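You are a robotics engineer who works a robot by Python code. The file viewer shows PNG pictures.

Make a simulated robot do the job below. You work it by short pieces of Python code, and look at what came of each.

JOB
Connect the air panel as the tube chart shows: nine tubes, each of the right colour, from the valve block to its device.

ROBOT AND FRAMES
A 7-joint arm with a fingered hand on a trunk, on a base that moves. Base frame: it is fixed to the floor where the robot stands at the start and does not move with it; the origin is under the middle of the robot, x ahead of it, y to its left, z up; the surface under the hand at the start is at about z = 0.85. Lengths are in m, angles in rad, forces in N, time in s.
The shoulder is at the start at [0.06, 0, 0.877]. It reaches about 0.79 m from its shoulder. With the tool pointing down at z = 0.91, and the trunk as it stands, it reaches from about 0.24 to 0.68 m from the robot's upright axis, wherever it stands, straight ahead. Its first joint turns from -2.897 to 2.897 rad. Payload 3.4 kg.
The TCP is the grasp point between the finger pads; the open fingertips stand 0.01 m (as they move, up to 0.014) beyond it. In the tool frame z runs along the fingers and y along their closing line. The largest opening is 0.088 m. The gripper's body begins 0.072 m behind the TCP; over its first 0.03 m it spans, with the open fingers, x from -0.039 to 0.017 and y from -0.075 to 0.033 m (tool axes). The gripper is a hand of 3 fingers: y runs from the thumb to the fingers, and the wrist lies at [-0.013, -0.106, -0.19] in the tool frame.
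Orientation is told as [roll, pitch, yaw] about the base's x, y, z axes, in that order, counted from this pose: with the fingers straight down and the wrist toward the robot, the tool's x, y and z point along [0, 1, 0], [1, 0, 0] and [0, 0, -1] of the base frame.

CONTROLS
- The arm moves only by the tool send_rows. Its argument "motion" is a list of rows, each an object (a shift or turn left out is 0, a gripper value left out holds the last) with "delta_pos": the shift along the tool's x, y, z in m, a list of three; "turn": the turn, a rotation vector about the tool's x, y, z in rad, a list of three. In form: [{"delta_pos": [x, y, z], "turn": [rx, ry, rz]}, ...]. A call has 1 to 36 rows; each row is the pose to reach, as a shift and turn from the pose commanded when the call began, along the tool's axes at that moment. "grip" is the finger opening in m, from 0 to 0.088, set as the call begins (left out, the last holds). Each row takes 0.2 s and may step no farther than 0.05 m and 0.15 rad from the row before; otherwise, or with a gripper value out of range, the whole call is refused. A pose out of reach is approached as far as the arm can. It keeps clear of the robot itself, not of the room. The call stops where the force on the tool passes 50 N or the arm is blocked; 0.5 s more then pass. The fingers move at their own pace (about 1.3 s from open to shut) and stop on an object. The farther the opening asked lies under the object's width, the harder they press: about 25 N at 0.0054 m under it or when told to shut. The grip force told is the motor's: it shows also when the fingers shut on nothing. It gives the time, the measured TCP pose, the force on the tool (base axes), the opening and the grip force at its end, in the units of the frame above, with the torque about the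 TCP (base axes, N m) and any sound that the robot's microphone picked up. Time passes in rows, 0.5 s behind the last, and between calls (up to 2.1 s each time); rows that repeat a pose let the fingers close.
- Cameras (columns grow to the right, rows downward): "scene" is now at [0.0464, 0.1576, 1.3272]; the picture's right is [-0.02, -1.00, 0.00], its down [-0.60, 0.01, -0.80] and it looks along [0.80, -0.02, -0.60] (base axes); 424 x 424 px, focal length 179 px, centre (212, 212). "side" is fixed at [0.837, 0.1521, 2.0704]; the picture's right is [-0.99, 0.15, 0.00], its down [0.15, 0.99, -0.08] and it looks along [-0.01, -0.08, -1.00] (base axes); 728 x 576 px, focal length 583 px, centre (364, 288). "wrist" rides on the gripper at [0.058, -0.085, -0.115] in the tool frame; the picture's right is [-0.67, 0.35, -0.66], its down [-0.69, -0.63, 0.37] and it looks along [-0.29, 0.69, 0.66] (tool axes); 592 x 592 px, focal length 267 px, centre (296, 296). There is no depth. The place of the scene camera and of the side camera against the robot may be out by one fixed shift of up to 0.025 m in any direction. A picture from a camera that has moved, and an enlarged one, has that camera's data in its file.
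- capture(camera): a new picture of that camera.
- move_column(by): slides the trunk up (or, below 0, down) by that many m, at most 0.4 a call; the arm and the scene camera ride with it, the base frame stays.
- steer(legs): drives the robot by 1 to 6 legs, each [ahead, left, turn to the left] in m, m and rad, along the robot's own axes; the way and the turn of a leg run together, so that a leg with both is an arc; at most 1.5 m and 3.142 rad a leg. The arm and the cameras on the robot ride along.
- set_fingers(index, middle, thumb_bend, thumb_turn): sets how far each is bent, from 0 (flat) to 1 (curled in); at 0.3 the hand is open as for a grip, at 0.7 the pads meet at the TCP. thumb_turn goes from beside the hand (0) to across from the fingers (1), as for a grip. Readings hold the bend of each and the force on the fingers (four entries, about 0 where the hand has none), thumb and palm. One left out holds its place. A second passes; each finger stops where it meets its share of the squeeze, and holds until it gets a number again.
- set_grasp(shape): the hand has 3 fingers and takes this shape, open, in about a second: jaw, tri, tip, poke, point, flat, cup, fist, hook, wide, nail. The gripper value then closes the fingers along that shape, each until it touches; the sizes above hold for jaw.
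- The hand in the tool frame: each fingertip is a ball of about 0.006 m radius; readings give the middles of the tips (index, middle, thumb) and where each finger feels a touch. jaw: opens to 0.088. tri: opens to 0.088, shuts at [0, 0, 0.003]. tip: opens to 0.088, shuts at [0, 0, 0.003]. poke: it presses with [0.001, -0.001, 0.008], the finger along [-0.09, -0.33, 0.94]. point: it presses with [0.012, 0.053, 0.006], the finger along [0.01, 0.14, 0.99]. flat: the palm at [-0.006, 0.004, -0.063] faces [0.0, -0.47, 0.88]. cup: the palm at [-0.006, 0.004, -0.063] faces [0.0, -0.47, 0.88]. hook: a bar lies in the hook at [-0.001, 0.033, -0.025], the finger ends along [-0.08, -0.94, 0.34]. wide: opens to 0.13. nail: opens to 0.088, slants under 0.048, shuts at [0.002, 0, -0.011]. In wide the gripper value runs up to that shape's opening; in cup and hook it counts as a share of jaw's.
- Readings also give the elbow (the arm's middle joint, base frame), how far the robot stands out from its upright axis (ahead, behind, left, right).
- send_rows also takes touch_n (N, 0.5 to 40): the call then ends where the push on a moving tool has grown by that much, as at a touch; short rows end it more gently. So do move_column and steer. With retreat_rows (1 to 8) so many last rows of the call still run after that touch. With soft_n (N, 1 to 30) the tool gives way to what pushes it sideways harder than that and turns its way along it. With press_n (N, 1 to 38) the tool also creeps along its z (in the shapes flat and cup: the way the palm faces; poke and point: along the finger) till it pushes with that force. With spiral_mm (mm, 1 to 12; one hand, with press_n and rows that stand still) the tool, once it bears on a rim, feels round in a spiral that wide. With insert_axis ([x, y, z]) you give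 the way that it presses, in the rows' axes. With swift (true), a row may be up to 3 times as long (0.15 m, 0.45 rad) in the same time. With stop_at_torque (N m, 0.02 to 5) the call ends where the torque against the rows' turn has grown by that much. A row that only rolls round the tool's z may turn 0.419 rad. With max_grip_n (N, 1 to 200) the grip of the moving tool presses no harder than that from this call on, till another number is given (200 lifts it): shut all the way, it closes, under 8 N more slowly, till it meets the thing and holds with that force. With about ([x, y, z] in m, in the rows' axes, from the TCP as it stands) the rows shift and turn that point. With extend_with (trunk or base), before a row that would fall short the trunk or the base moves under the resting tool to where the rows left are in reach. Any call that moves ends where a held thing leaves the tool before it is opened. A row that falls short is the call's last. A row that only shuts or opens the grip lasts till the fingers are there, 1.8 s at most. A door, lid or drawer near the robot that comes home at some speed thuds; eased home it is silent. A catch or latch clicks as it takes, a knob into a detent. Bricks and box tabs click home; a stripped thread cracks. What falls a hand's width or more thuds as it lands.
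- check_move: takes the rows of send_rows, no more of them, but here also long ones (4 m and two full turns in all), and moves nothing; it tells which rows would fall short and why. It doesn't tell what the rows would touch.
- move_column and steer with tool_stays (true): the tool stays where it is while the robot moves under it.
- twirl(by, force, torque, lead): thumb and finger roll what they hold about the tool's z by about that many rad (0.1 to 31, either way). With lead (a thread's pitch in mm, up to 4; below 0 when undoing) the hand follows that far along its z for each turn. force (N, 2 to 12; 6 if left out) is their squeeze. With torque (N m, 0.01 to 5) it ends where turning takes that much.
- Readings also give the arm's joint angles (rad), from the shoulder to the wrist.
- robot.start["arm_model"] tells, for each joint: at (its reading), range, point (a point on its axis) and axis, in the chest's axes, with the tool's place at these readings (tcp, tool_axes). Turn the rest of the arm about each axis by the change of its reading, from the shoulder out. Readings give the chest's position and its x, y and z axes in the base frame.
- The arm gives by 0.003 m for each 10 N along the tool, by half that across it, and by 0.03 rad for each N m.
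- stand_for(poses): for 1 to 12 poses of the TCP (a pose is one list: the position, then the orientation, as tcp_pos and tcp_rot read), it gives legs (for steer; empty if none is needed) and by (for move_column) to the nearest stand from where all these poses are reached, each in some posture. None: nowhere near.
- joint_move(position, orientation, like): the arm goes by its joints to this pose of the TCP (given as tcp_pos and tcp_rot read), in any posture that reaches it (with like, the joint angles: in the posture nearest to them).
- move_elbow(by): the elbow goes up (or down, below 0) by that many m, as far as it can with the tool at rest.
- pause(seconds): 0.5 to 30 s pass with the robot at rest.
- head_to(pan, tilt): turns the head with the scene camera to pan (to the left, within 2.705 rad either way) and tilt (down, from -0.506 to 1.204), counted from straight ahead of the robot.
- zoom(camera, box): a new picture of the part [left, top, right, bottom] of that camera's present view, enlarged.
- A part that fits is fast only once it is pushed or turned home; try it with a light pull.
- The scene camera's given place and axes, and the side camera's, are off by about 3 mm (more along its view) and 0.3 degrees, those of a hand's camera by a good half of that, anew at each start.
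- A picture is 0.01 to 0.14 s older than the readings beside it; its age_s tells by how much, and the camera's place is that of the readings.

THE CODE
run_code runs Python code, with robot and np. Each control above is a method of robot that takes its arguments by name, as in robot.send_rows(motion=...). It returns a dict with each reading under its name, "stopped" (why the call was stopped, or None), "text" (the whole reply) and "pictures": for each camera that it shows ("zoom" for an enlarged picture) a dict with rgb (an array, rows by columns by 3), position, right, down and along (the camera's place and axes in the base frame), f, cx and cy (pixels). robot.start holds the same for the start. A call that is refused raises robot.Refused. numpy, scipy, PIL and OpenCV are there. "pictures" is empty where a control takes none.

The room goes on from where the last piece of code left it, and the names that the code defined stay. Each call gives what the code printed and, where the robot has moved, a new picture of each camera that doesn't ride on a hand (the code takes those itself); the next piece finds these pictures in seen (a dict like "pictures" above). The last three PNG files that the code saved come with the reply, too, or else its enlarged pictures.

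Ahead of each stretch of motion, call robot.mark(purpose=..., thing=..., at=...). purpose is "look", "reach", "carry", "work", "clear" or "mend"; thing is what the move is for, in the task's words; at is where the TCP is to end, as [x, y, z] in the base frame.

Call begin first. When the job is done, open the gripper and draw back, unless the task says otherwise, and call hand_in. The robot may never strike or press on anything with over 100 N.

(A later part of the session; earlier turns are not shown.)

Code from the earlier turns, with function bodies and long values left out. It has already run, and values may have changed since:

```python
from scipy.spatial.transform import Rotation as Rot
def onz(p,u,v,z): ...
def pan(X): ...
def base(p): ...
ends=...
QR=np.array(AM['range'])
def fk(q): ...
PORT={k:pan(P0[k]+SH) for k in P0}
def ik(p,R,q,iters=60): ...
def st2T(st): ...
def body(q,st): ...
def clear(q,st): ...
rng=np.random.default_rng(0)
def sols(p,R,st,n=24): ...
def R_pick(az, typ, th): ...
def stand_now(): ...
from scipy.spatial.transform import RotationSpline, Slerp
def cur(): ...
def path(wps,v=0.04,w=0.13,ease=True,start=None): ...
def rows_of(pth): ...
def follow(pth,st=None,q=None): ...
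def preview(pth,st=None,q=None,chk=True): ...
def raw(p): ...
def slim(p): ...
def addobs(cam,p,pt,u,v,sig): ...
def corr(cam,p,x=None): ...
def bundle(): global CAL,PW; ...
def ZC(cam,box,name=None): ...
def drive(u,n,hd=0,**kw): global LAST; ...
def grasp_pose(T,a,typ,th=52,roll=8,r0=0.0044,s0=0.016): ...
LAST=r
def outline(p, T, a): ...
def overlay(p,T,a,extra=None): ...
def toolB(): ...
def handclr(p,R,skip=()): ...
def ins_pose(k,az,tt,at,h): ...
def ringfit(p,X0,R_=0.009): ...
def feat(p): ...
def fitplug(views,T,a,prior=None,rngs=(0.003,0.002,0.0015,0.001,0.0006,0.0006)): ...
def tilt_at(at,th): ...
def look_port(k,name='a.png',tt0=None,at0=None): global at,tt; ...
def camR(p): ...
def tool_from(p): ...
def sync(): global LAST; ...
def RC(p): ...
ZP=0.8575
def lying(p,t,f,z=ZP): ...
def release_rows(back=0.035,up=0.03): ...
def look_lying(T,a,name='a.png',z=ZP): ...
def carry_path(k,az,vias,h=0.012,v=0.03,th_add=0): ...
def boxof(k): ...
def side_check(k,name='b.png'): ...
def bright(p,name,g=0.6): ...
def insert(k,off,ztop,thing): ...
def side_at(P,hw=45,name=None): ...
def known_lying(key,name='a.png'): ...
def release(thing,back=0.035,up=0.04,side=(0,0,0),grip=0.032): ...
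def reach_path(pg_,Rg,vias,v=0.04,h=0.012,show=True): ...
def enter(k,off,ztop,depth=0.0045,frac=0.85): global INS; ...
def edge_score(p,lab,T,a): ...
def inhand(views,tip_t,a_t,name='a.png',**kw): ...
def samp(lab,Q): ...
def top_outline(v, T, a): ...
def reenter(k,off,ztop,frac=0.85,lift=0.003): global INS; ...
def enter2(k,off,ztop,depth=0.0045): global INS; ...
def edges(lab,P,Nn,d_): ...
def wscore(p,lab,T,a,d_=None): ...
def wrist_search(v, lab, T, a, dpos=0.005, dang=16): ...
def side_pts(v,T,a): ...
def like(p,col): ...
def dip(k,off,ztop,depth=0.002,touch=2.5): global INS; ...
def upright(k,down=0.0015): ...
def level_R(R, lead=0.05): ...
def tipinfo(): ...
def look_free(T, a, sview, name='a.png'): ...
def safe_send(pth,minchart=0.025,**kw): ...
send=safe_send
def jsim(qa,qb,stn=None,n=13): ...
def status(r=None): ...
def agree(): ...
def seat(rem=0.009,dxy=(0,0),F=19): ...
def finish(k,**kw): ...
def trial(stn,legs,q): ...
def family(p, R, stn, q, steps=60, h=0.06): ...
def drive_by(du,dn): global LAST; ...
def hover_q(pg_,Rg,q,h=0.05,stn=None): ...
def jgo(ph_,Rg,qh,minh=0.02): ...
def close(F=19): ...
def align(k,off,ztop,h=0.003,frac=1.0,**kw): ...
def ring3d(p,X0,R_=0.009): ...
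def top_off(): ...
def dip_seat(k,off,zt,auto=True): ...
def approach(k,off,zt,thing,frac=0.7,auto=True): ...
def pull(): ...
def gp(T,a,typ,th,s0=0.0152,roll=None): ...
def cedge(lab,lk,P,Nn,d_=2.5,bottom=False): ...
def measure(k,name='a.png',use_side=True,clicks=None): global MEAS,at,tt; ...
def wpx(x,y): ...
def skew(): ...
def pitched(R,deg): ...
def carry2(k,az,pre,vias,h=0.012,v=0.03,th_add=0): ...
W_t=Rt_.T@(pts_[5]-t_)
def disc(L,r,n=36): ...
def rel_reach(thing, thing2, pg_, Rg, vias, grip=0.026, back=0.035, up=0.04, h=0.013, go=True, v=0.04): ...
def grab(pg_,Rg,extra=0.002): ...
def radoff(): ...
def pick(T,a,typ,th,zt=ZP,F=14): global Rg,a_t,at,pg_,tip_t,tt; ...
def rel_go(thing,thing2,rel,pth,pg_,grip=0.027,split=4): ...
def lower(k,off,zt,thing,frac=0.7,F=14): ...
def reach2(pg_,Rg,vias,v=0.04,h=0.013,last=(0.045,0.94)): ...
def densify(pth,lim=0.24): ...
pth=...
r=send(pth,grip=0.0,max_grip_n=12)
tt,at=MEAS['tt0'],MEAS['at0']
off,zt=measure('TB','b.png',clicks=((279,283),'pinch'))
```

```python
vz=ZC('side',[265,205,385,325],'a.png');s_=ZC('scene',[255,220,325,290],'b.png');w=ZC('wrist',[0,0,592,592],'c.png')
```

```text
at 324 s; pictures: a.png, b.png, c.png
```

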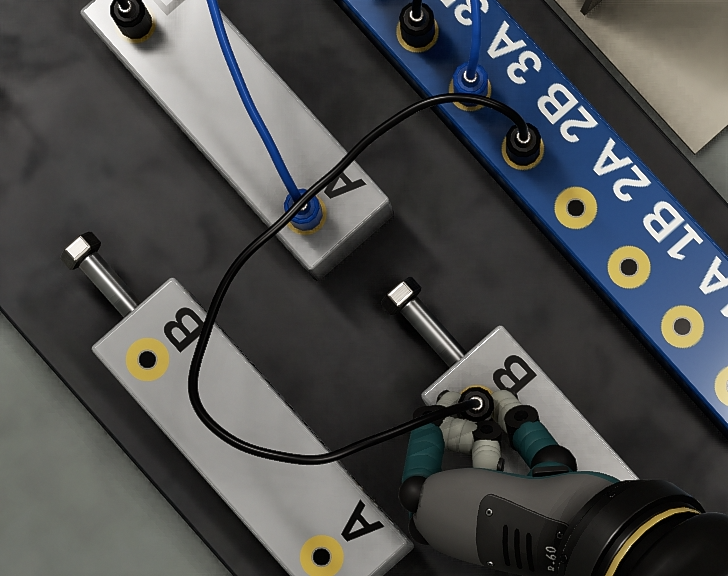

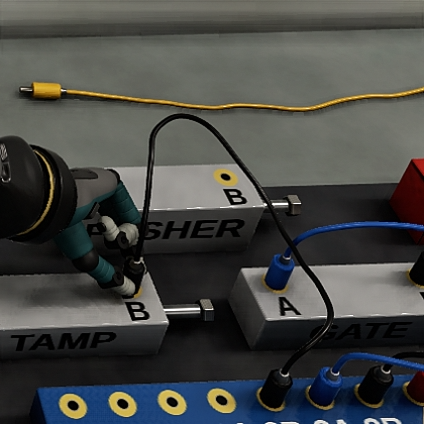

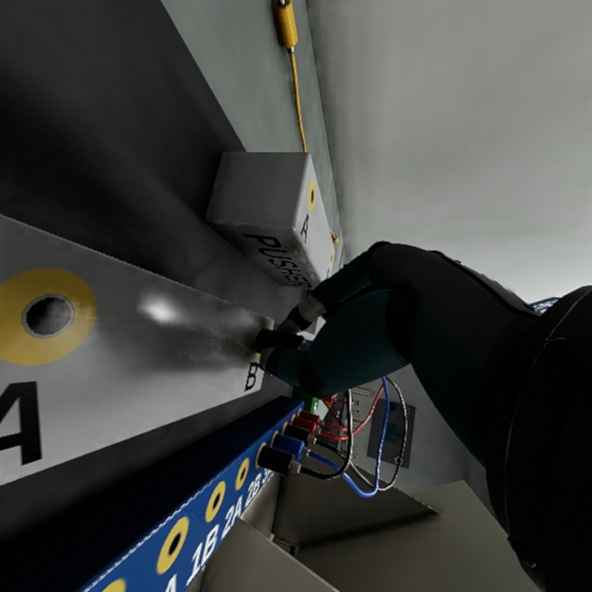

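```python
COL='blue';ROLL=-1.0;th=44
print(list(ends.keys()))
T,a=known_lying('bA_L','a.png')
pg_,Rg,tip_t,a_t=gp(T,a,'B',th);print(pg_,handclr(pg_,Rg))
rel,pth,f=rel_reach('','',pg_,Rg,[(-0.1,0.09,1.02,0.25),(-0.32,-0.02,0.99,0.7)],back=0.035,up=0.04)
for (P,Q),x in list(zip(rel+pth,f))[::2]: print(P.round(3),x[0].round(2),'%.3f'%x[2],handclr(P,Q),body(x[0],stand_now())[2][3].round(2))
print(robot.check_move(motion=rows_of(pth+[(pg_-[0,0,0.003],Rg)]))['text'])
print(pan(seen['scene']['position']))
```

```text
['bA_R', 'bB_R', 'kA_R', 'bA_L', 'bB_L', 'kA_L', 'kB_R', 'y_R', 'rA_R', 'rB_R', 'bC_R', 'kB_L', 'y_L', 'kC_R', 'rA_L', 'rB_L', 'bC_L', 'kC_L']
clicks [-0.4433 -0.132   0.8575] len 0.0432 az -175.0 | fit [-0.4431 -0.1322  0.8575] az -174.1
[-0.4166 -0.1295  0.8602] (0.0273, 'table', 3)
19 rows ok False chart 0.205 hand (0.0403, 'table', 3) at grasp (0.0273, 'table', 3) q [-1.61  0.96 -0.73  2.41  2.83  1.03 -1.39] maxdq 0.70 elbow [-0.33 -0.37  1.25]
[0.066 0.087 0.911] [-0.81  1.52 -1.33  1.49  0.58  0.72  0.28] 0.205 (-0.0002, 'plugTB', 7) [-0.26 -0.19  1.12]
[0.066 0.087 0.911] [-0.81  1.52 -1.33  1.49  0.58  0.72  0.28] 0.205 (-0.0002, 'plugTB', 7) [-0.26 -0.19  1.12]
[0.053 0.1   0.967] [-0.82  1.43 -1.41  1.44  0.53  0.82  0.23] 0.209 (0.0403, 'plugTB', 0) [-0.26 -0.19  1.15]
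[-0.011  0.098  1.006] [-0.95  1.22 -1.42  1.53  0.57  0.86  0.14] 0.213 (0.0942, 'plugTB', 3) [-0.28 -0.22  1.2 ]
[-0.088  0.091  1.02 ] [-1.1   1.09 -1.42  1.59  0.62  0.89  0.14] 0.239 (0.1208, 'tamp', 3) [-0.29 -0.25  1.23]
[-0.164  0.073  1.017] [-1.27  0.94 -1.4   1.72  0.72  0.83  0.11] 0.239 (0.1132, 'dial', 0) [-0.29 -0.29  1.27]
[-0.234  0.04   1.009] [-1.47  0.78 -1.39  1.91  0.83  0.7   0.08] 0.239 (0.1166, 'dial', 3) [-0.28 -0.34  1.3 ]
[-0.298 -0.003  0.996] [-1.66  0.57 -1.34  2.11  1.    0.48 -0.03] 0.239 (0.1448, 'dial', 6) [-0.25 -0.37  1.33]
[-0.35  -0.055  0.976] [-1.47  0.23 -0.91  2.33  1.81  0.15 -0.9 ] 0.239 (0.1426, 'table', 3) [-0.17 -0.36  1.37]
[-0.389 -0.113  0.942] [-1.78  0.51 -1.06  2.51  2.62  0.62 -1.38] 0.239 (0.1087, 'table', 3) [-0.24 -0.39  1.34]
[-0.414 -0.129  0.887] [-1.72  0.91 -0.86  2.46  2.83  0.99 -1.3 ] 0.239 (0.0538, 'table', 3) [-0.32 -0.4   1.26]
every row is in reach
fingertips at the last pose, as now bent (base frame): [[0.426, 0.346, 0.855], [0.444, 0.305, 0.885], [0.41, 0.333, 0.856]]
[-0.2548 -0.4028  1.5696]
at 324 s; pictures: scene, side, a.png
```

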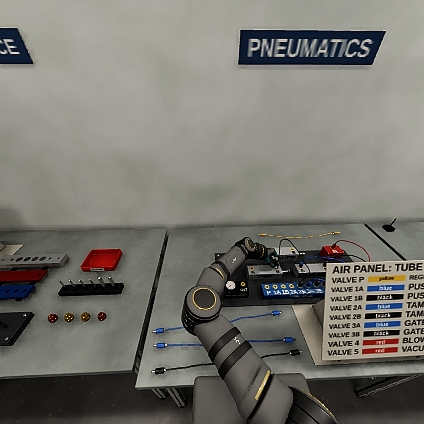

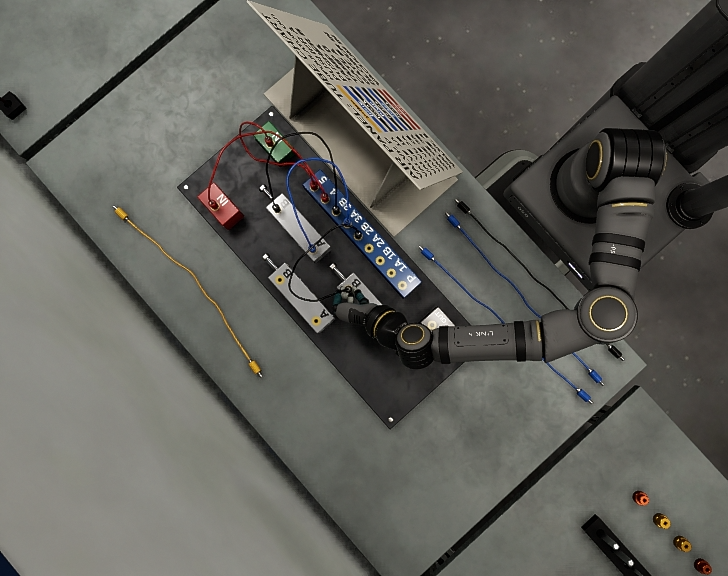

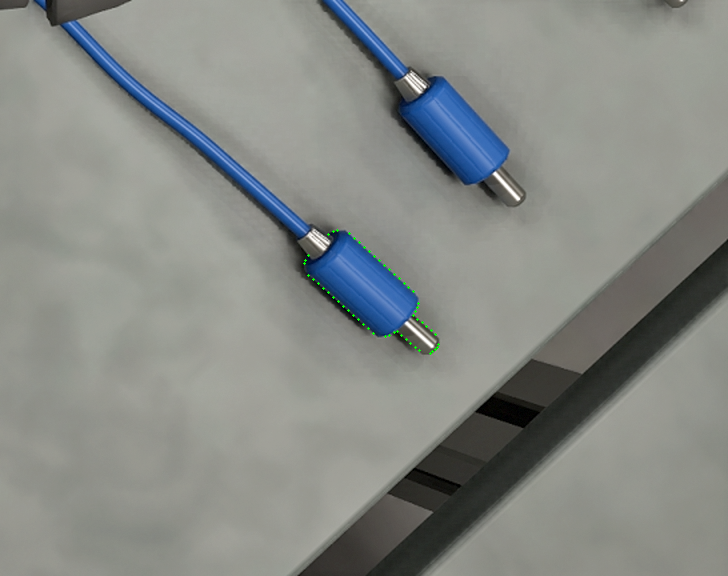

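```python
def mast(q,st):
    X,r,pts=body(q,st);c0,Rc=st2T(st);m=np.array([st[0],st[1]])+Rot.from_euler('z',st[2]).as_matrix()[:2,:2]@np.array([-0.157,0.048])
    return (np.linalg.norm(X[:,:2]-m,axis=1)-r-0.025).min()
st=stand_now();print(st,QR.T)
for stn in (st,(-0.099,-0.50,st[2],st[3]),(-0.099,-0.55,st[2],st[3])):
    ss=[q for q in sols(pg_,Rg,stn,30) if q[5]>0]
    fam=family(pg_,Rg,stn,ss[0]);print(stn[:2],len(fam))
    for q in fam[::5]: print('  ',q.round(2),'mast %.3f chart %.3f'%(mast(q,stn),clear(q,stn)),body(q,stn)[2][3].round(2))
```

```text
(np.float64(-0.09966689185625743), np.float64(-0.4529290194065426), np.float64(-0.015474487180622387), np.float64(0.24270000000000003)) [[-2.8623 -1.4661 -2.5656  0.0349 -2.8623 -2.0071 -3.002 ]
 [ 2.8623  2.0595  2.5656  2.5656  2.8623  2.0071  3.002 ]]
Traceback (most recent call last):
  File "code171", line 7, in <module>
    fam=family(pg_,Rg,stn,ss[0]);print(stn[:2],len(fam))
                          ~~^^^
IndexError: list index out of range
at 324 s; pictures: none, as the robot has not moved
```

```python
def allsols(p,R,stn,n=60):
    c0,Rc=st2T(stn);pl=Rc.T@(np.array(p)-c0);Rl=Rc.T@R;out=[]
    for i in range(n):
        q,ok=ik(pl,Rl,np.array([rng.uniform(-2,1),rng.uniform(0.0,1.6),rng.uniform(-1.5,1.5),rng.uniform(1,2.4),rng.uniform(-2.8,2.8),rng.uniform(-1.5,1.5),rng.uniform(-2.8,2.8)]))
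        if ok: out.append(q)
    return out
for stn in (st,(-0.099,-0.55,st[2],st[3])):
    ss=allsols(pg_,Rg,stn);print(np.round(stn[:2],3),len(ss))
    for sg in (1,-1):
        s2=[q for q in ss if q[5]*sg>0 and q[1]>0]
        if not s2: continue
        q0=max(s2,key=lambda q:body(q,stn)[2][3][2]);fam=family(pg_,Rg,stn,q0)
        for q in fam[::7]: print('  ',q.round(2),'mast %.3f chart %.3f'%(mast(q,stn),clear(q,stn)),body(q,stn)[2][3].round(2))
        print()
```

```text
[-0.1   -0.453] 26

[-0.099 -0.55 ] 0
at 324 s; pictures: none, as the robot has not moved
```

```python
print(pg_,Rg.round(2))
ss=allsols(pg_,Rg,st);print(np.round(ss,2)[:12])
print(np.linalg.norm(pg_+Rg@W_t-[-0.099,-0.49,1.117]))
```

```text
[-0.4166 -0.1295  0.8602] [[-0.69 -0.1  -0.71]
 [-0.06  0.99 -0.09]
 [ 0.72 -0.02 -0.69]]
[]
0.3434443596630245
at 324 s; pictures: none, as the robot has not moved
```

```python
am=robot.start['arm_model'];print(type(am),am.keys() if isinstance(am,dict) else len(am))
js=am['joints'] if isinstance(am,dict) and 'joints' in am else am
q0=np.array([j['at'] for j in js]);print(q0)
c0_,Rc_=st2T(stand_now());tq,Rq,_,_=fk(np.array(LAST['joint angles']));print(Rc_@tq+c0_,cur()[0])
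def famshow(p,R,stn):
    ss=allsols(p,R,stn);print(np.round(stn[:2],3),len(ss))
    for sg in (1,-1):
        s2=[q for q in ss if q[5]*sg>0 and q[1]>0]
        if not s2: continue
        qa=max(s2,key=lambda q:body(q,stn)[2][3][2]);fam=family(p,R,stn,qa)
        for q in fam[::7]: print('  ',q.round(2),'mast %.3f chart %.3f'%(mast(q,stn),clear(q,stn)),body(q,stn)[2][3].round(2))
        print()
for stn in (st,(-0.099,-0.55,st[2],st[3])): famshow(pg_,Rg,stn)
```

```text
<class 'dict'> dict_keys(['at', 'range', 'point', 'axis', 'slides', 'tcp', 'tool_axes'])
Traceback (most recent call last):
  File "code174", line 3, in <module>
    q0=np.array([j['at'] for j in js]);print(q0)
                 ~^^^^^^
TypeError: string indices must be integers, not 'str'
at 324 s; pictures: none, as the robot has not moved
```

```python
q0=np.array(am['at']);print(q0)
c0_,Rc_=st2T(stand_now());tq,Rq,_,_=fk(np.array(LAST['joint angles']));print(Rc_@tq+c0_,cur()[0])
def famshow(p,R,stn):
    ss=allsols(p,R,stn);print(np.round(stn[:2],3),len(ss))
    for sg in (1,-1):
        s2=[q for q in ss if q[5]*sg>0 and q[1]>0]
        if not s2: continue
        qa=max(s2,key=lambda q:body(q,stn)[2][3][2]);fam=family(p,R,stn,qa)
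        for q in fam[::7]: print('  ',q.round(2),'mast %.3f chart %.3f'%(mast(q,stn),clear(q,stn)),body(q,stn)[2][3].round(2))
        print()
for stn in (st,(-0.099,-0.55,st[2],st[3])): famshow(pg_,Rg,stn)
```

```text
[ 1.4547 -0.7969  1.7061  0.9606  0.4629  1.3738  0.629 ]
[0.0646 0.0891 0.9123] [0.0657 0.0873 0.9134]
[-0.1   -0.453] 34
   [-2.35  2.   -1.1   2.4  -0.05 -1.16  2.97] mast -0.045 chart 0.239 [-0.29 -0.53  1.  ]
   [-2.21  1.74 -1.08  2.4  -0.09 -1.14  2.7 ] mast -0.029 chart 0.239 [-0.32 -0.52  1.06]
   [-2.06  1.48 -1.03  2.4  -0.13 -1.11  2.41] mast -0.036 chart 0.239 [-0.34 -0.49  1.12]
   [-1.89  1.24 -0.93  2.4  -0.15 -1.07  2.13] mast -0.062 chart 0.239 [-0.35 -0.44  1.18]
   [-1.7   1.03 -0.79  2.4  -0.16 -1.04  1.85] mast -0.078 chart 0.239 [-0.33 -0.39  1.23]
   [-1.47  0.87 -0.61  2.4  -0.16 -1.    1.6 ] mast -0.044 chart 0.239 [-0.31 -0.35  1.26]
   [-1.21  0.77 -0.39  2.4  -0.15 -0.97  1.38] mast -0.010 chart 0.239 [-0.28 -0.31  1.28]
   [-0.94  0.72 -0.15  2.4  -0.13 -0.95  1.18] mast 0.021 chart 0.239 [-0.25 -0.27  1.29]
   [-0.66  0.71  0.1   2.4  -0.11 -0.93  0.99] mast 0.044 chart 0.239 [-0.22 -0.24  1.29]
   [-0.39  0.75  0.34  2.4  -0.09 -0.92  0.78] mast 0.062 chart 0.239 [-0.18 -0.21  1.29]
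   [-0.13  0.84  0.56  2.4  -0.06 -0.9   0.56] mast 0.071 chart 0.206 [-0.14 -0.18  1.27]
   [ 0.1   0.98  0.75  2.4  -0.02 -0.89  0.3 ] mast 0.072 chart 0.149 [-0.09 -0.16  1.24]
   [ 0.3   1.17  0.89  2.4   0.03 -0.9   0.02] mast 0.072 chart 0.090 [-0.05 -0.15  1.2 ]
   [ 0.46  1.39  0.99  2.4   0.07 -0.91 -0.28] mast 0.072 chart 0.041 [-0.   -0.15  1.15]
   [ 0.6   1.62  1.06  2.4   0.11 -0.93 -0.59] mast 0.072 chart 0.004 [ 0.03 -0.16  1.09]
   [ 0.74  1.87  1.09  2.4   0.14 -0.96 -0.89] mast 0.072 chart -0.015 [ 0.05 -0.19  1.03]

[-0.099 -0.55 ] 47
   [-1.67  1.5  -1.1   2.11  2.83  1.16 -0.77] mast -0.064 chart 0.301 [-0.36 -0.48  1.12]
   [-1.53  1.26 -0.96  2.11  2.76  1.07 -1.02] mast -0.047 chart 0.301 [-0.35 -0.45  1.18]
   [-1.34  1.06 -0.78  2.11  2.72  0.99 -1.27] mast -0.022 chart 0.301 [-0.32 -0.41  1.22]
   [-1.12  0.92 -0.56  2.11  2.7   0.9  -1.49] mast 0.005 chart 0.301 [-0.29 -0.37  1.25]
   [-0.88  0.83 -0.32  2.11  2.7   0.82 -1.71] mast 0.029 chart 0.301 [-0.25 -0.34  1.27]
   [-0.63  0.79 -0.07  2.11  2.73  0.76 -1.91] mast 0.050 chart 0.297 [-0.22 -0.32  1.28]
   [-0.38  0.8   0.18  2.11  2.77  0.7  -2.13] mast 0.064 chart 0.282 [-0.18 -0.29  1.28]

   [-1.88  2.03 -1.3   2.11 -0.12 -1.26  2.88] mast -0.073 chart 0.301 [-0.33 -0.52  1.  ]
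   [-1.79  1.78 -1.22  2.11 -0.21 -1.22  2.64] mast -0.076 chart 0.301 [-0.35 -0.51  1.05]
   [-1.67  1.51 -1.11  2.11 -0.31 -1.16  2.38] mast -0.065 chart 0.301 [-0.36 -0.48  1.12]
   [-1.53  1.27 -0.96  2.11 -0.38 -1.08  2.12] mast -0.047 chart 0.301 [-0.35 -0.45  1.18]
   [-1.35  1.07 -0.78  2.11 -0.42 -0.99  1.88] mast -0.023 chart 0.301 [-0.32 -0.41  1.22]
   [-1.13  0.92 -0.57  2.11 -0.44 -0.9   1.65] mast 0.005 chart 0.301 [-0.29 -0.37  1.25]
   [-0.89  0.83 -0.33  2.11 -0.44 -0.83  1.44] mast 0.028 chart 0.301 [-0.25 -0.34  1.27]
   [-0.63  0.79 -0.07  2.11 -0.41 -0.76  1.23] mast 0.049 chart 0.297 [-0.22 -0.32  1.28]
   [-0.38  0.8   0.18  2.11 -0.37 -0.7   1.02] mast 0.064 chart 0.282 [-0.18 -0.3   1.28]
   [-0.15  0.85  0.41  2.11 -0.3  -0.65  0.78] mast 0.071 chart 0.248 [-0.14 -0.28  1.27]
   [ 0.06  0.95  0.62  2.11 -0.21 -0.61  0.52] mast 0.072 chart 0.204 [-0.1  -0.26  1.25]
   [ 0.23  1.07  0.79  2.11 -0.09 -0.58  0.22] mast 0.072 chart 0.162 [-0.06 -0.25  1.22]
   [ 0.37  1.22  0.93  2.11  0.04 -0.58 -0.09] mast 0.072 chart 0.124 [-0.03 -0.25  1.19]
   [ 0.49  1.39  1.04  2.11  0.18 -0.6  -0.41] mast 0.072 chart 0.091 [ 0.   -0.25  1.15]
   [ 0.59  1.59  1.14  2.11  0.29 -0.64 -0.73] mast 0.072 chart 0.065 [ 0.03 -0.26  1.1 ]
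   [ 0.68  1.81  1.23  2.11  0.38 -0.71 -1.04] mast 0.072 chart 0.049 [ 0.04 -0.28  1.05]
at 324 s; pictures: none, as the robot has not moved
```

```python
stB=(-0.11,-0.56,st[2],st[3])
rel,st0,pb_=release_rows(0.035,0.04);R=st0[1];sl=Slerp([0,1],Rot.from_matrix([R,Rg]))
pth=rel+path([(pb_,R),(np.array([-0.04,0.11,1.02]),sl(0.15).as_matrix()),(np.array([-0.15,0.10,1.03]),sl(0.35).as_matrix())],v=0.035,start=st0)
f=preview(pth);print(min(handclr(*x) for x in pth[5:]),[round(mast(x[0],st),3) for x in f[::2]])
P1,R1=pth[-1];P1=P1+[stB[0]-st[0],stB[1]-st[1],0];sl2=Slerp([0,1],Rot.from_matrix([R1,Rg]))
p2_=path([(np.array([-0.31,-0.07,0.99]),sl2(0.6).as_matrix()),(pg_+[0,0,0.045]-0.015*Rg[:,2],Rg),(pg_+[0,0,0.013],Rg),(pg_,Rg)],start=(P1,R1))
f2=follow(p2_,stB,f[-1][0])
for (P,Q),x in zip(p2_,f2): print(P.round(3),x[0].round(2),x[1],'mast %.3f'%mast(x[0],stB))
```

```text
13 rows; ok True min clr 0.205 end q [-1.15  0.98 -1.38  1.57  0.7   0.9   0.13] max dq 0.08
every row is in reach
fingertips at the last pose, as now bent (base frame): [[0.767, 0.244, 1.025], [0.76, 0.245, 1.079], [0.746, 0.241, 1.028]]
(0.0597, 'plugTB', 3) [np.float64(0.043), np.float64(0.043), np.float64(0.043), np.float64(0.039), np.float64(0.029), np.float64(0.017), np.float64(0.011)]
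[-0.175 -0.012  1.03 ] [-1.18  0.94 -1.37  1.61  0.73  0.88  0.11] True mast 0.007
[-0.203 -0.022  1.026] [-1.24  0.86 -1.35  1.7   0.79  0.81  0.06] True mast -0.001
[-0.231 -0.033  1.019] [-1.29  0.77 -1.31  1.79  0.87  0.73  0.  ] True mast -0.006
[-0.259 -0.045  1.01 ] [-1.32  0.67 -1.24  1.88  0.97  0.63 -0.09] True mast -0.008
[-0.286 -0.058  1.   ] [-1.3   0.56 -1.13  1.96  1.1   0.52 -0.23] True mast -0.004
[-0.314 -0.072  0.988] [-1.21  0.47 -0.95  2.04  1.33  0.42 -0.47] True mast 0.009
[-0.343 -0.09   0.974] [-1.1   0.43 -0.76  2.12  1.74  0.38 -0.88] True mast 0.019
[-0.371 -0.109  0.956] [-1.11  0.49 -0.71  2.17  2.14  0.49 -1.21] True mast 0.015
[-0.395 -0.124  0.932] [-1.13  0.61 -0.68  2.2   2.4   0.7  -1.38] True mast 0.009
[-0.411 -0.129  0.901] [-1.11  0.77 -0.63  2.16  2.55  0.86 -1.44] True mast 0.008
[-0.417 -0.129  0.873] [-1.1   0.88 -0.59  2.12  2.63  0.9  -1.47] True mast 0.009
[-0.417 -0.129  0.86 ] [-1.09  0.93 -0.57  2.09  2.66  0.92 -1.48] True mast 0.009
at 324 s; pictures: scene, side
```

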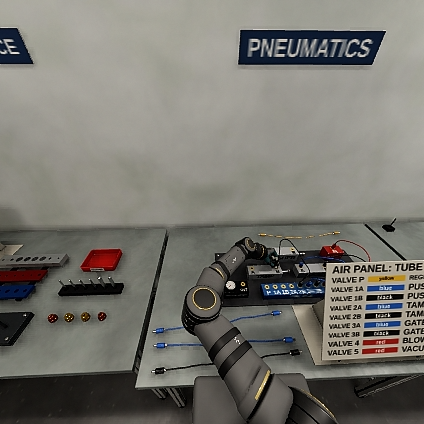

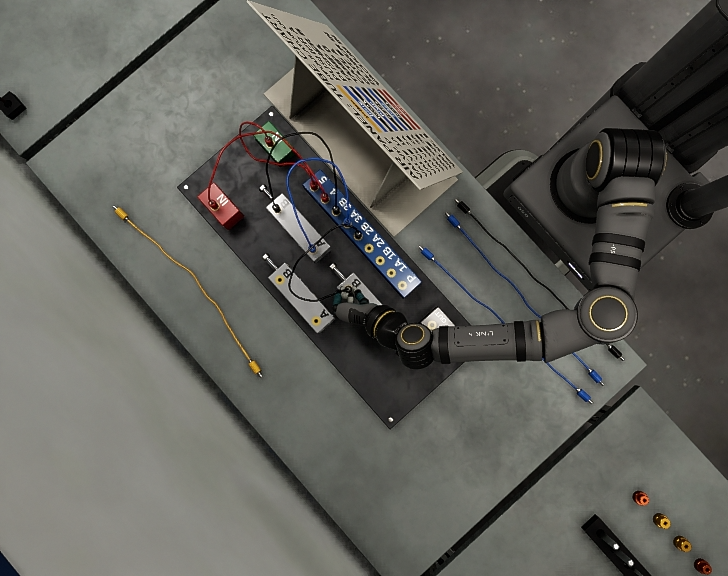

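```python
print('mast foot',pan(onz(corr('side',seen['side']),690,205,0.93)))
stB=(-0.18,-0.56,st[2],st[3])
pth=rel+path([(pb_,R),(np.array([-0.02,0.11,1.02]),sl(0.12).as_matrix()),(np.array([-0.10,0.105,1.03]),sl(0.27).as_matrix())],v=0.035,start=st0)
robot.mark(purpose='clear',thing='black tube at TAMP B',at=list(base(pth[-1][0])))
send(pth,grip=0.028)
robot.mark(purpose='reach',thing='blue tube for VALVE 2A',at=list(base(pg_)))
drive_by(stB[0]-st[0],stB[1]-st[1])
T,a=known_lying('bA_L','a.png');pg_,Rg,tip_t,a_t=gp(T,a,'B',th)
pth=reach2(pg_,Rg,[(-0.32,-0.07,0.99,0.6)],last=(0.045,0.97))
print([round(mast(x[0],stand_now()),3) for x in follow(pth)]);print(robot.check_move(motion=rows_of(pth+[(pg_-[0,0,0.003],Rg)]))['text'])
```

```text
mast foot [-0.2634 -0.5304  0.93  ]
t 326.7 | tcp [-0.1014  0.1054  1.0297] F [-0.4  0.6  0.6] w 0.0283 gf 0.1 q [-1.06  1.06 -1.4   1.52  0.65  0.92  0.12] chest 1.118 clr 0.239
t 328.3 | tcp [-0.1821 -0.0027  1.0293] F [-0.7  0.8  0.5] w 0.0283 gf 0.0 q [-1.06  1.06 -1.4   1.52  0.65  0.92  0.12] chest 1.119 clr 0.281
stand [-0.18  -0.561 -0.016  0.243]
clicks [-0.4433 -0.132   0.8575] len 0.0432 az -175.0 | fit [-0.4432 -0.1321  0.8575] az -175.4
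12 rows ok True chart 0.285 hand (0.0403, 'table', 3) at grasp (0.0273, 'table', 3) q [-0.89  0.88 -0.55  2.21  2.54  1.04 -1.57] maxdq 0.44 min|J6| 0.40 elbow [-0.33 -0.35  1.26]
[np.float64(0.016), np.float64(0.01), np.float64(0.004), np.float64(0.002), np.float64(0.003), np.float64(0.013), np.float64(0.028), np.float64(0.034), np.float64(0.03), np.float64(0.029), np.float64(0.03), np.float64(0.031)]
every row is in reach
fingertips at the last pose, as now bent (base frame): [[0.434, 0.35, 0.856], [0.438, 0.308, 0.881], [0.402, 0.324, 0.857]]
at 328 s; pictures: scene, side, a.png
```

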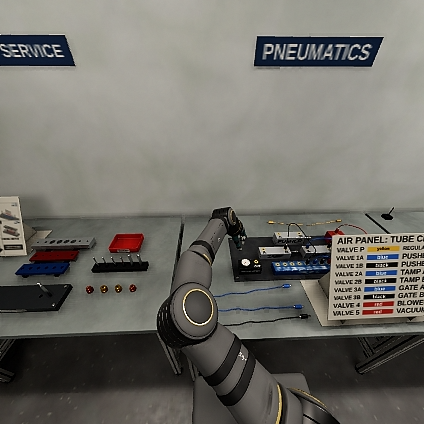

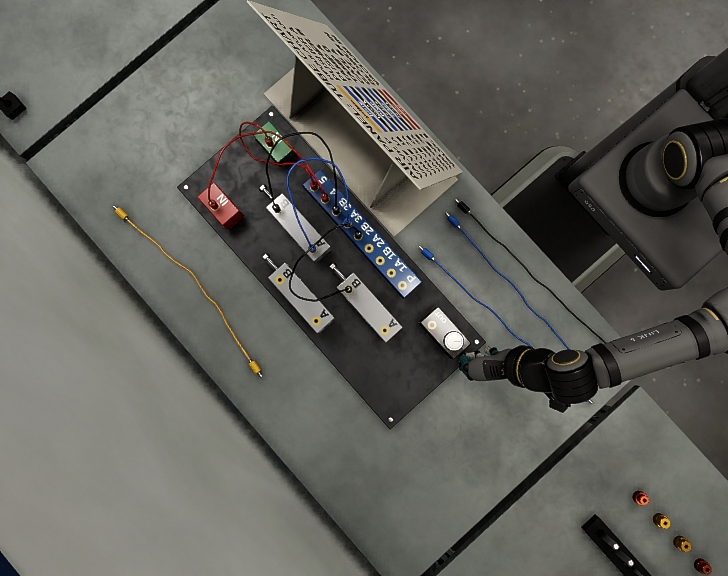

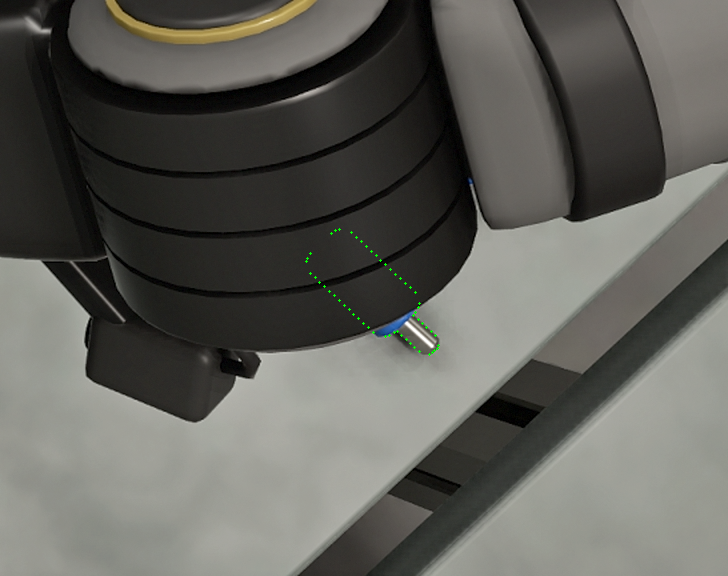

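```python
def mast(q,st):
    X,r,pts=body(q,st);m=np.array([st[0],st[1]])+Rot.from_euler('z',st[2]).as_matrix()[:2,:2]@np.array([-0.163,-0.077])
    return float((np.linalg.norm(X[:,:2]-m,axis=1)-r-0.025).min())
T=np.array([-0.4431,-0.1322,ZP]);a=np.array([np.cos(np.radians(-174.3)),np.sin(np.radians(-174.3)),0]);pg_,Rg,tip_t,a_t=gp(T,a,'B',th)
pth=densify(reach2(pg_,Rg,[(-0.32,-0.07,0.99,0.6)],last=(0.045,0.97)),0.28)
send(pth,grip=0.028)
Tw,aw=look_lying(T,a)
```

```text
12 rows ok True chart 0.285 hand (0.0403, 'table', 3) at grasp (0.0273, 'table', 3) q [-0.87  0.88 -0.54  2.2   2.52  1.05 -1.58] maxdq 0.42 min|J6| 0.42 elbow [-0.33 -0.34  1.26]
t 331.8 | tcp [-0.4166 -0.1313  0.8734] F [0.3 0.4 0.5] w 0.0283 gf 0.0 q [-0.91  0.84 -0.59  2.22  2.48  1.03 -1.54] chest 1.119 clr 0.301
wrist fit [-0.4414 -0.1311  0.8575] d [ 0.0017  0.0011 -0.    ] az -174.4 [-0.9952 -0.0983  0.0009]
at 332 s; pictures: scene, side, a.png
```

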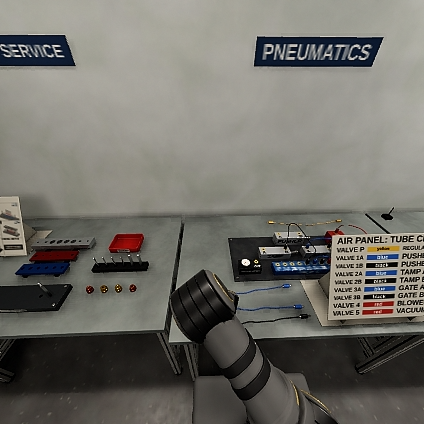

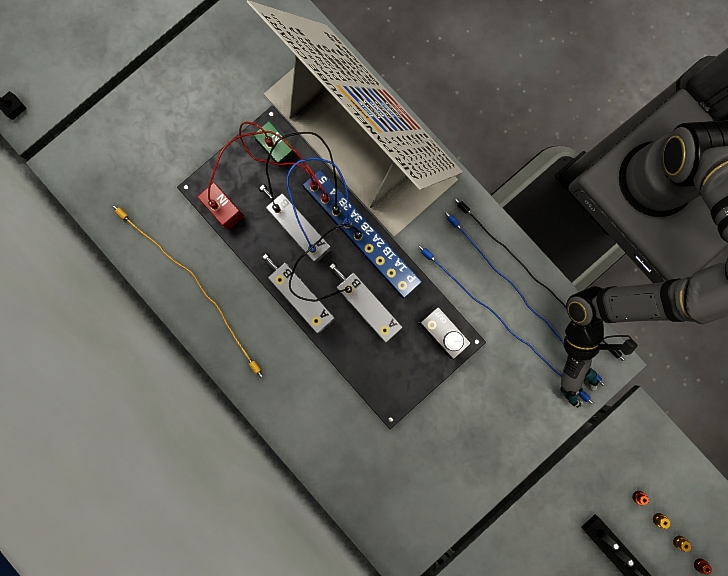

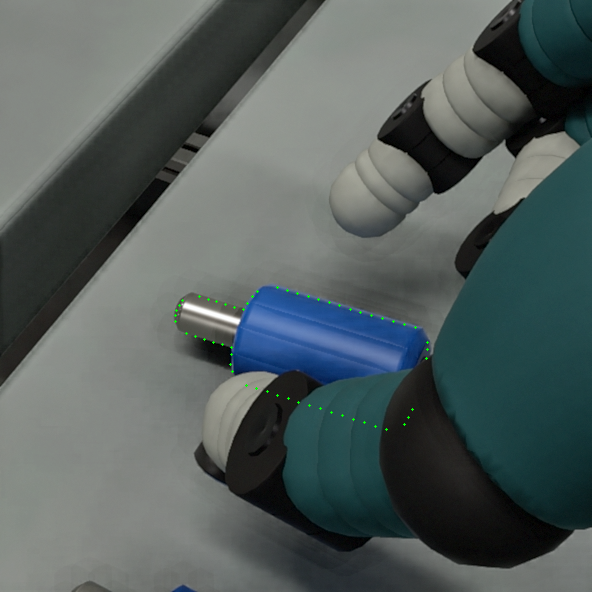

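```python
ok=pick(0.35*T+0.65*Tw,a,'B',th,F=17);print(ok)
p,R=cur()
def yp(az,pitch): return R_pick(az,'B',pitch)
pth=path([(p+[0.003,0.003,0.04],R),(np.array([-0.375,-0.10,1.12]),yp(178,30)),(np.array([-0.315,-0.04,1.30]),yp(162,18)),(np.array([-0.255,0.07,1.37]),yp(145,14))],v=0.03)
f=preview(pth)
for (P,Q),x in list(zip(pth,f))[::2]: print(P.round(3),x[0].round(2),'%.3f %.3f'%(x[2],mast(x[0],stand_now())))
```

```text
t 333.5 | tcp [-0.4174 -0.1277  0.8595] F [-0.3  0.3  2.8] w 0.0285 gf 0.0 q [-0.89  0.9  -0.57  2.19  2.52  1.06 -1.56] chest 1.119 clr 0.300
tips z [np.float64(0.8565), np.float64(0.8577)]
t 335.1 | tcp [-0.4169 -0.1281  0.86  ] F [-0.4 -1.3  2.6] w 0.0089 gf 17.0 q [-0.89  0.9  -0.57  2.19  2.52  1.06 -1.56] chest 1.119 clr 0.300
   > mean force: [0.38, 0.28, 3.3]
[[0.0007, 0.0092, 0.0025], [-0.0067, -0.0035, -0.0445], [0.0005, -0.0117, 0.0019]]
score 11.6 tip_t [ 0.0181 -0.0021  0.0189] a_t [ 0.7143 -0.0629  0.697 ] theta 45.7 tip(panel) [-0.4424 -0.1325  0.8584] axis [-0.986  -0.1628  0.0348]
tip distance 0.0209 radial skew 0.0003 axial -0.0006 gf 17.0 touch [[0.001, 0.0059, 0.004], None, [-0.0003, -0.0085, 0.0035]]
radial offset -0.0003 tips z [0.857  0.8577]
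True
22 rows; ok True min clr 0.271 end q [-0.71  0.17 -0.84  1.46  1.28  0.47  0.23] max dq 0.14
every row is in reach
fingertips at the last pose, as now bent (base frame): [[0.684, 0.315, 1.369], [0.67, 0.267, 1.373], [0.663, 0.315, 1.37]]
[-0.416 -0.127  0.873] [-0.9   0.85 -0.59  2.21  2.48  1.04 -1.54] 0.300 0.126
[-0.41  -0.122  0.932] [-0.93  0.64 -0.67  2.28  2.34  0.97 -1.45] 0.294 0.126
[-0.401 -0.117  0.991] [-0.94  0.43 -0.74  2.32  2.21  0.89 -1.35] 0.286 0.127
[-0.39  -0.11   1.049] [-0.96  0.22 -0.8   2.33  2.05  0.79 -1.21] 0.279 0.127
[-0.378 -0.102  1.107] [-0.96  0.03 -0.83  2.3   1.86  0.68 -1.03] 0.272 0.127
[-0.364 -0.091  1.163] [-0.96 -0.14 -0.83  2.25  1.69  0.55 -0.82] 0.272 0.127
[-0.348 -0.077  1.219] [-0.94 -0.24 -0.79  2.16  1.49  0.46 -0.55] 0.276 0.127
[-0.329 -0.057  1.271] [-0.88 -0.25 -0.75  2.04  1.32  0.44 -0.28] 0.281 0.127
[-0.305 -0.026  1.316] [-0.83 -0.2  -0.74  1.89  1.23  0.42 -0.07] 0.288 0.127
[-0.281  0.018  1.348] [-0.79 -0.05 -0.77  1.7   1.21  0.43  0.09] 0.294 0.127
[-0.259  0.061  1.367] [-0.73  0.13 -0.83  1.5   1.26  0.46  0.2 ] 0.296 0.127
at 335 s; pictures: scene, side, a.png
```

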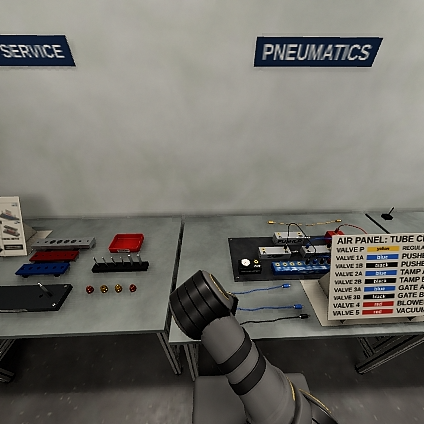

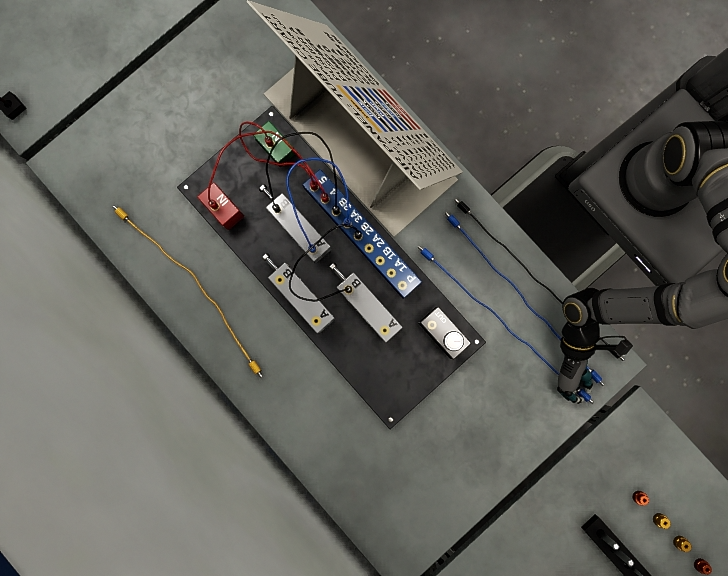

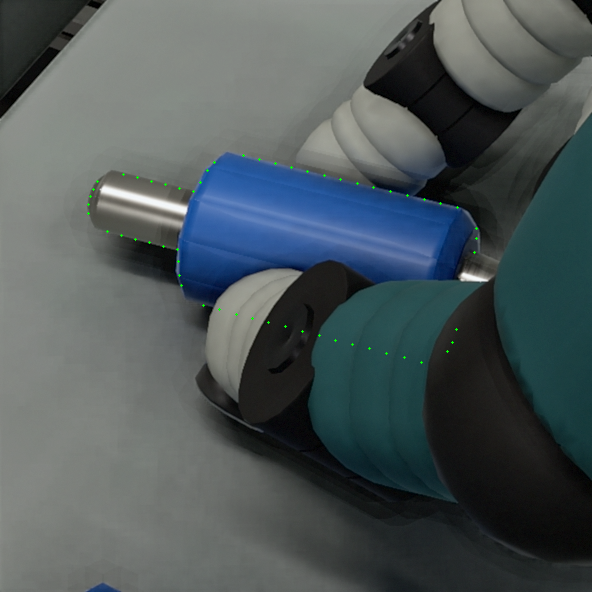

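```python
robot.mark(purpose='carry',thing='blue tube to VALVE 2A',at=list(base(PORT['2A']+[0,0,0.04])))
r=send(pth,grip=0.0,max_grip_n=15);d,s=skew()
if not r['stopped']:
    s0_=stand_now();drive_by(-0.1-s0_[0],-0.37-s0_[1]);skew()
    v=ZC('wrist',[225,305,325,405]);tt,at=inhand([v],tt,at,'c.png')
    vz=ZC('side',[280,300,480,480],'a.png');s_=ZC('scene',[180,170,310,300],'b.png')
```

```text
t 340.3 | tcp [-0.2562  0.0719  1.3707] F [-0.4 -0.4  0.5] w 0.0109 gf 7.1 q [-0.68  0.18 -0.8   1.45  1.26  0.46  0.25] chest 1.119 clr 0.297
tip distance 0.0230 radial skew 0.0007 axial -0.0004 gf 7.1 touch [[0.0001, 0.0057, 0.0022], None, [-0.0003, -0.0078, 0.0023]]
t 342.7 | tcp [-0.1794  0.2622  1.3685] F [ 0.1 -0.7 -0.6] w 0.0107 gf 7.1 q [-0.68  0.18 -0.8   1.45  1.25  0.46  0.25] chest 1.119 clr 0.188
stand [-0.1   -0.37  -0.018  0.243]
tip distance 0.0230 radial skew 0.0007 axial -0.0004 gf 7.1 touch [[0.0001, 0.006, 0.0036], None, [-0.0004, -0.0071, 0.0025]]
score 12.4 tip_t [ 0.0201 -0.0014  0.0157] a_t [ 0.7979 -0.0251  0.6023] theta 53.0 tip(panel) [-0.1966  0.2726  1.3842] axis [-0.65    0.427   0.6286]
at 346 s; pictures: scene, side, c.png, a.png, b.png
```

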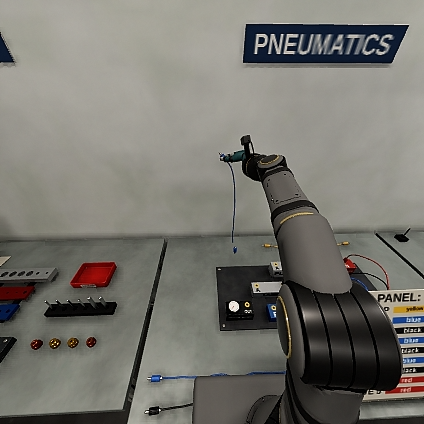

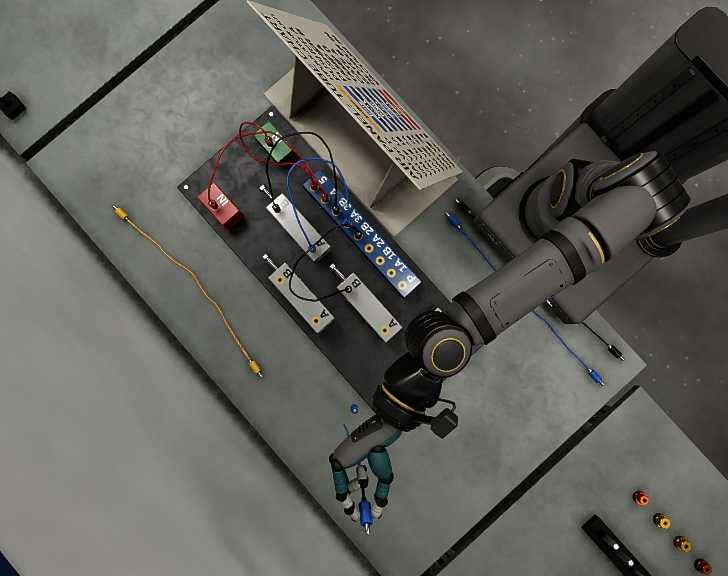

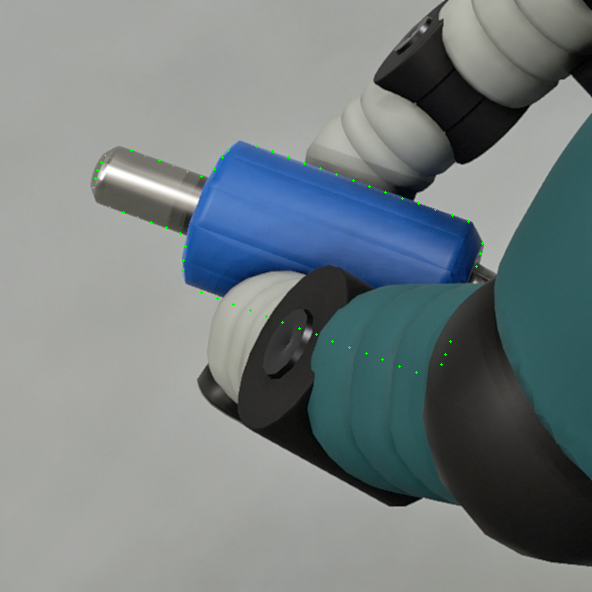

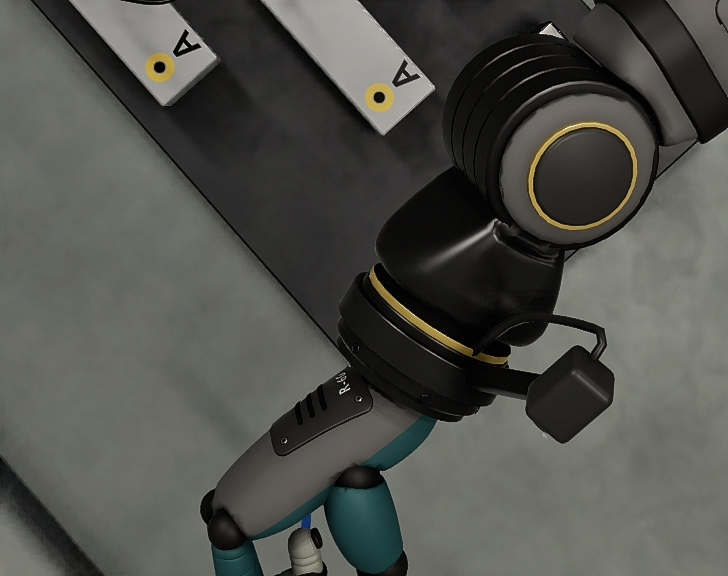

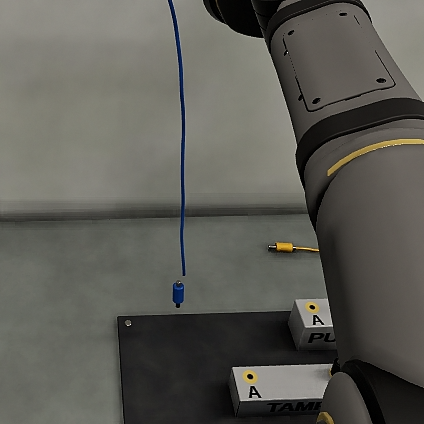

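```python
p,R=cur()
for az in (-32,-40):
    pth=carry_path('2A',az,[(-0.135,0.31,1.295,0.03),(-0.115,0.285,1.24,0.12),(-0.05,0.19,1.125,0.45),(0.045,0.065,1.02,0.85)],v=0.028,th_add=2)
f=follow(pth)
for (P,Q),x in list(zip(pth,f))[::2]: print(P.round(3),x[0].round(2),'%.3f'%x[2],handclr(P,Q),body(x[0],stand_now())[2][3].round(2))
print(robot.check_move(motion=rows_of(pth))['text'])
```

```text
2A -32 26 rows ok True chart 0.127 hand (0.0207, 'plug2B', 3) seat (0.002, 'reg', 14) q [-1.13  1.36 -1.15  2.24  0.13  0.24  0.5 ] maxdq 0.16
2A -40 26 rows ok True chart 0.130 hand (0.0175, 'plug2B', 3) seat (0.0025, 'reg', 14) q [-1.06  1.35 -1.14  2.13  0.1   0.42  0.57] maxdq 0.17
[-0.174  0.272  1.361] [-0.65  0.22 -0.8   1.43  1.32  0.48  0.2 ] 0.188 (0.144, 'wall', 3) [-0.13 -0.23  1.37]
[-0.15   0.303  1.325] [-0.51  0.37 -0.77  1.36  1.5   0.57  0.07] 0.188 (0.1129, 'wall', 3) [-0.13 -0.19  1.35]
[-0.128  0.306  1.277] [-0.46  0.41 -0.77  1.41  1.52  0.6  -0.04] 0.188 (0.1103, 'wall', 3) [-0.13 -0.18  1.35]
[-0.112  0.281  1.233] [-0.54  0.36 -0.83  1.54  1.33  0.58 -0.03] 0.188 (0.1353, 'wall', 3) [-0.13 -0.2   1.36]
[-0.092  0.252  1.192] [-0.67  0.33 -0.96  1.61  0.99  0.58  0.11] 0.188 (0.1638, 'wall', 3) [-0.14 -0.21  1.36]
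[-0.07   0.219  1.155] [-0.83  0.33 -1.11  1.68  0.68  0.59  0.23] 0.188 (0.1953, 'wall', 4) [-0.15 -0.22  1.36]
[-0.047  0.186  1.121] [-0.99  0.38 -1.27  1.75  0.45  0.62  0.32] 0.188 (0.2132, 'chart', 13) [-0.17 -0.22  1.36]
[-0.022  0.152  1.09 ] [-1.1   0.48 -1.39  1.83  0.3   0.65  0.35] 0.188 (0.1835, 'pusher', 3) [-0.19 -0.22  1.35]
[0.004 0.117 1.063] [-1.16  0.62 -1.45  1.91  0.19  0.65  0.36] 0.181 (0.1418, 'plugTB', 3) [-0.22 -0.21  1.33]
[0.031 0.083 1.035] [-1.18  0.78 -1.45  1.99  0.11  0.64  0.37] 0.167 (0.1032, 'plugTB', 3) [-0.25 -0.2   1.3 ]
[0.06  0.048 1.007] [-1.17  0.94 -1.42  2.09  0.05  0.58  0.39] 0.153 (0.0741, 'plugTB', 3) [-0.28 -0.19  1.27]
[0.091 0.012 0.982] [-1.15  1.08 -1.36  2.19  0.03  0.48  0.42] 0.137 (0.0641, 'plug2B', 3) [-0.29 -0.18  1.24]
[0.101 0.002 0.94 ] [-1.1   1.26 -1.24  2.17  0.05  0.45  0.51] 0.135 (0.0224, 'plug2B', 3) [-0.3  -0.16  1.19]
every row is in reach
fingertips at the last pose, as now bent (base frame): [[0.823, -0.029, 0.932], [0.815, 0.012, 0.968], [0.8, -0.025, 0.932]]
at 349 s; pictures: scene, side
```

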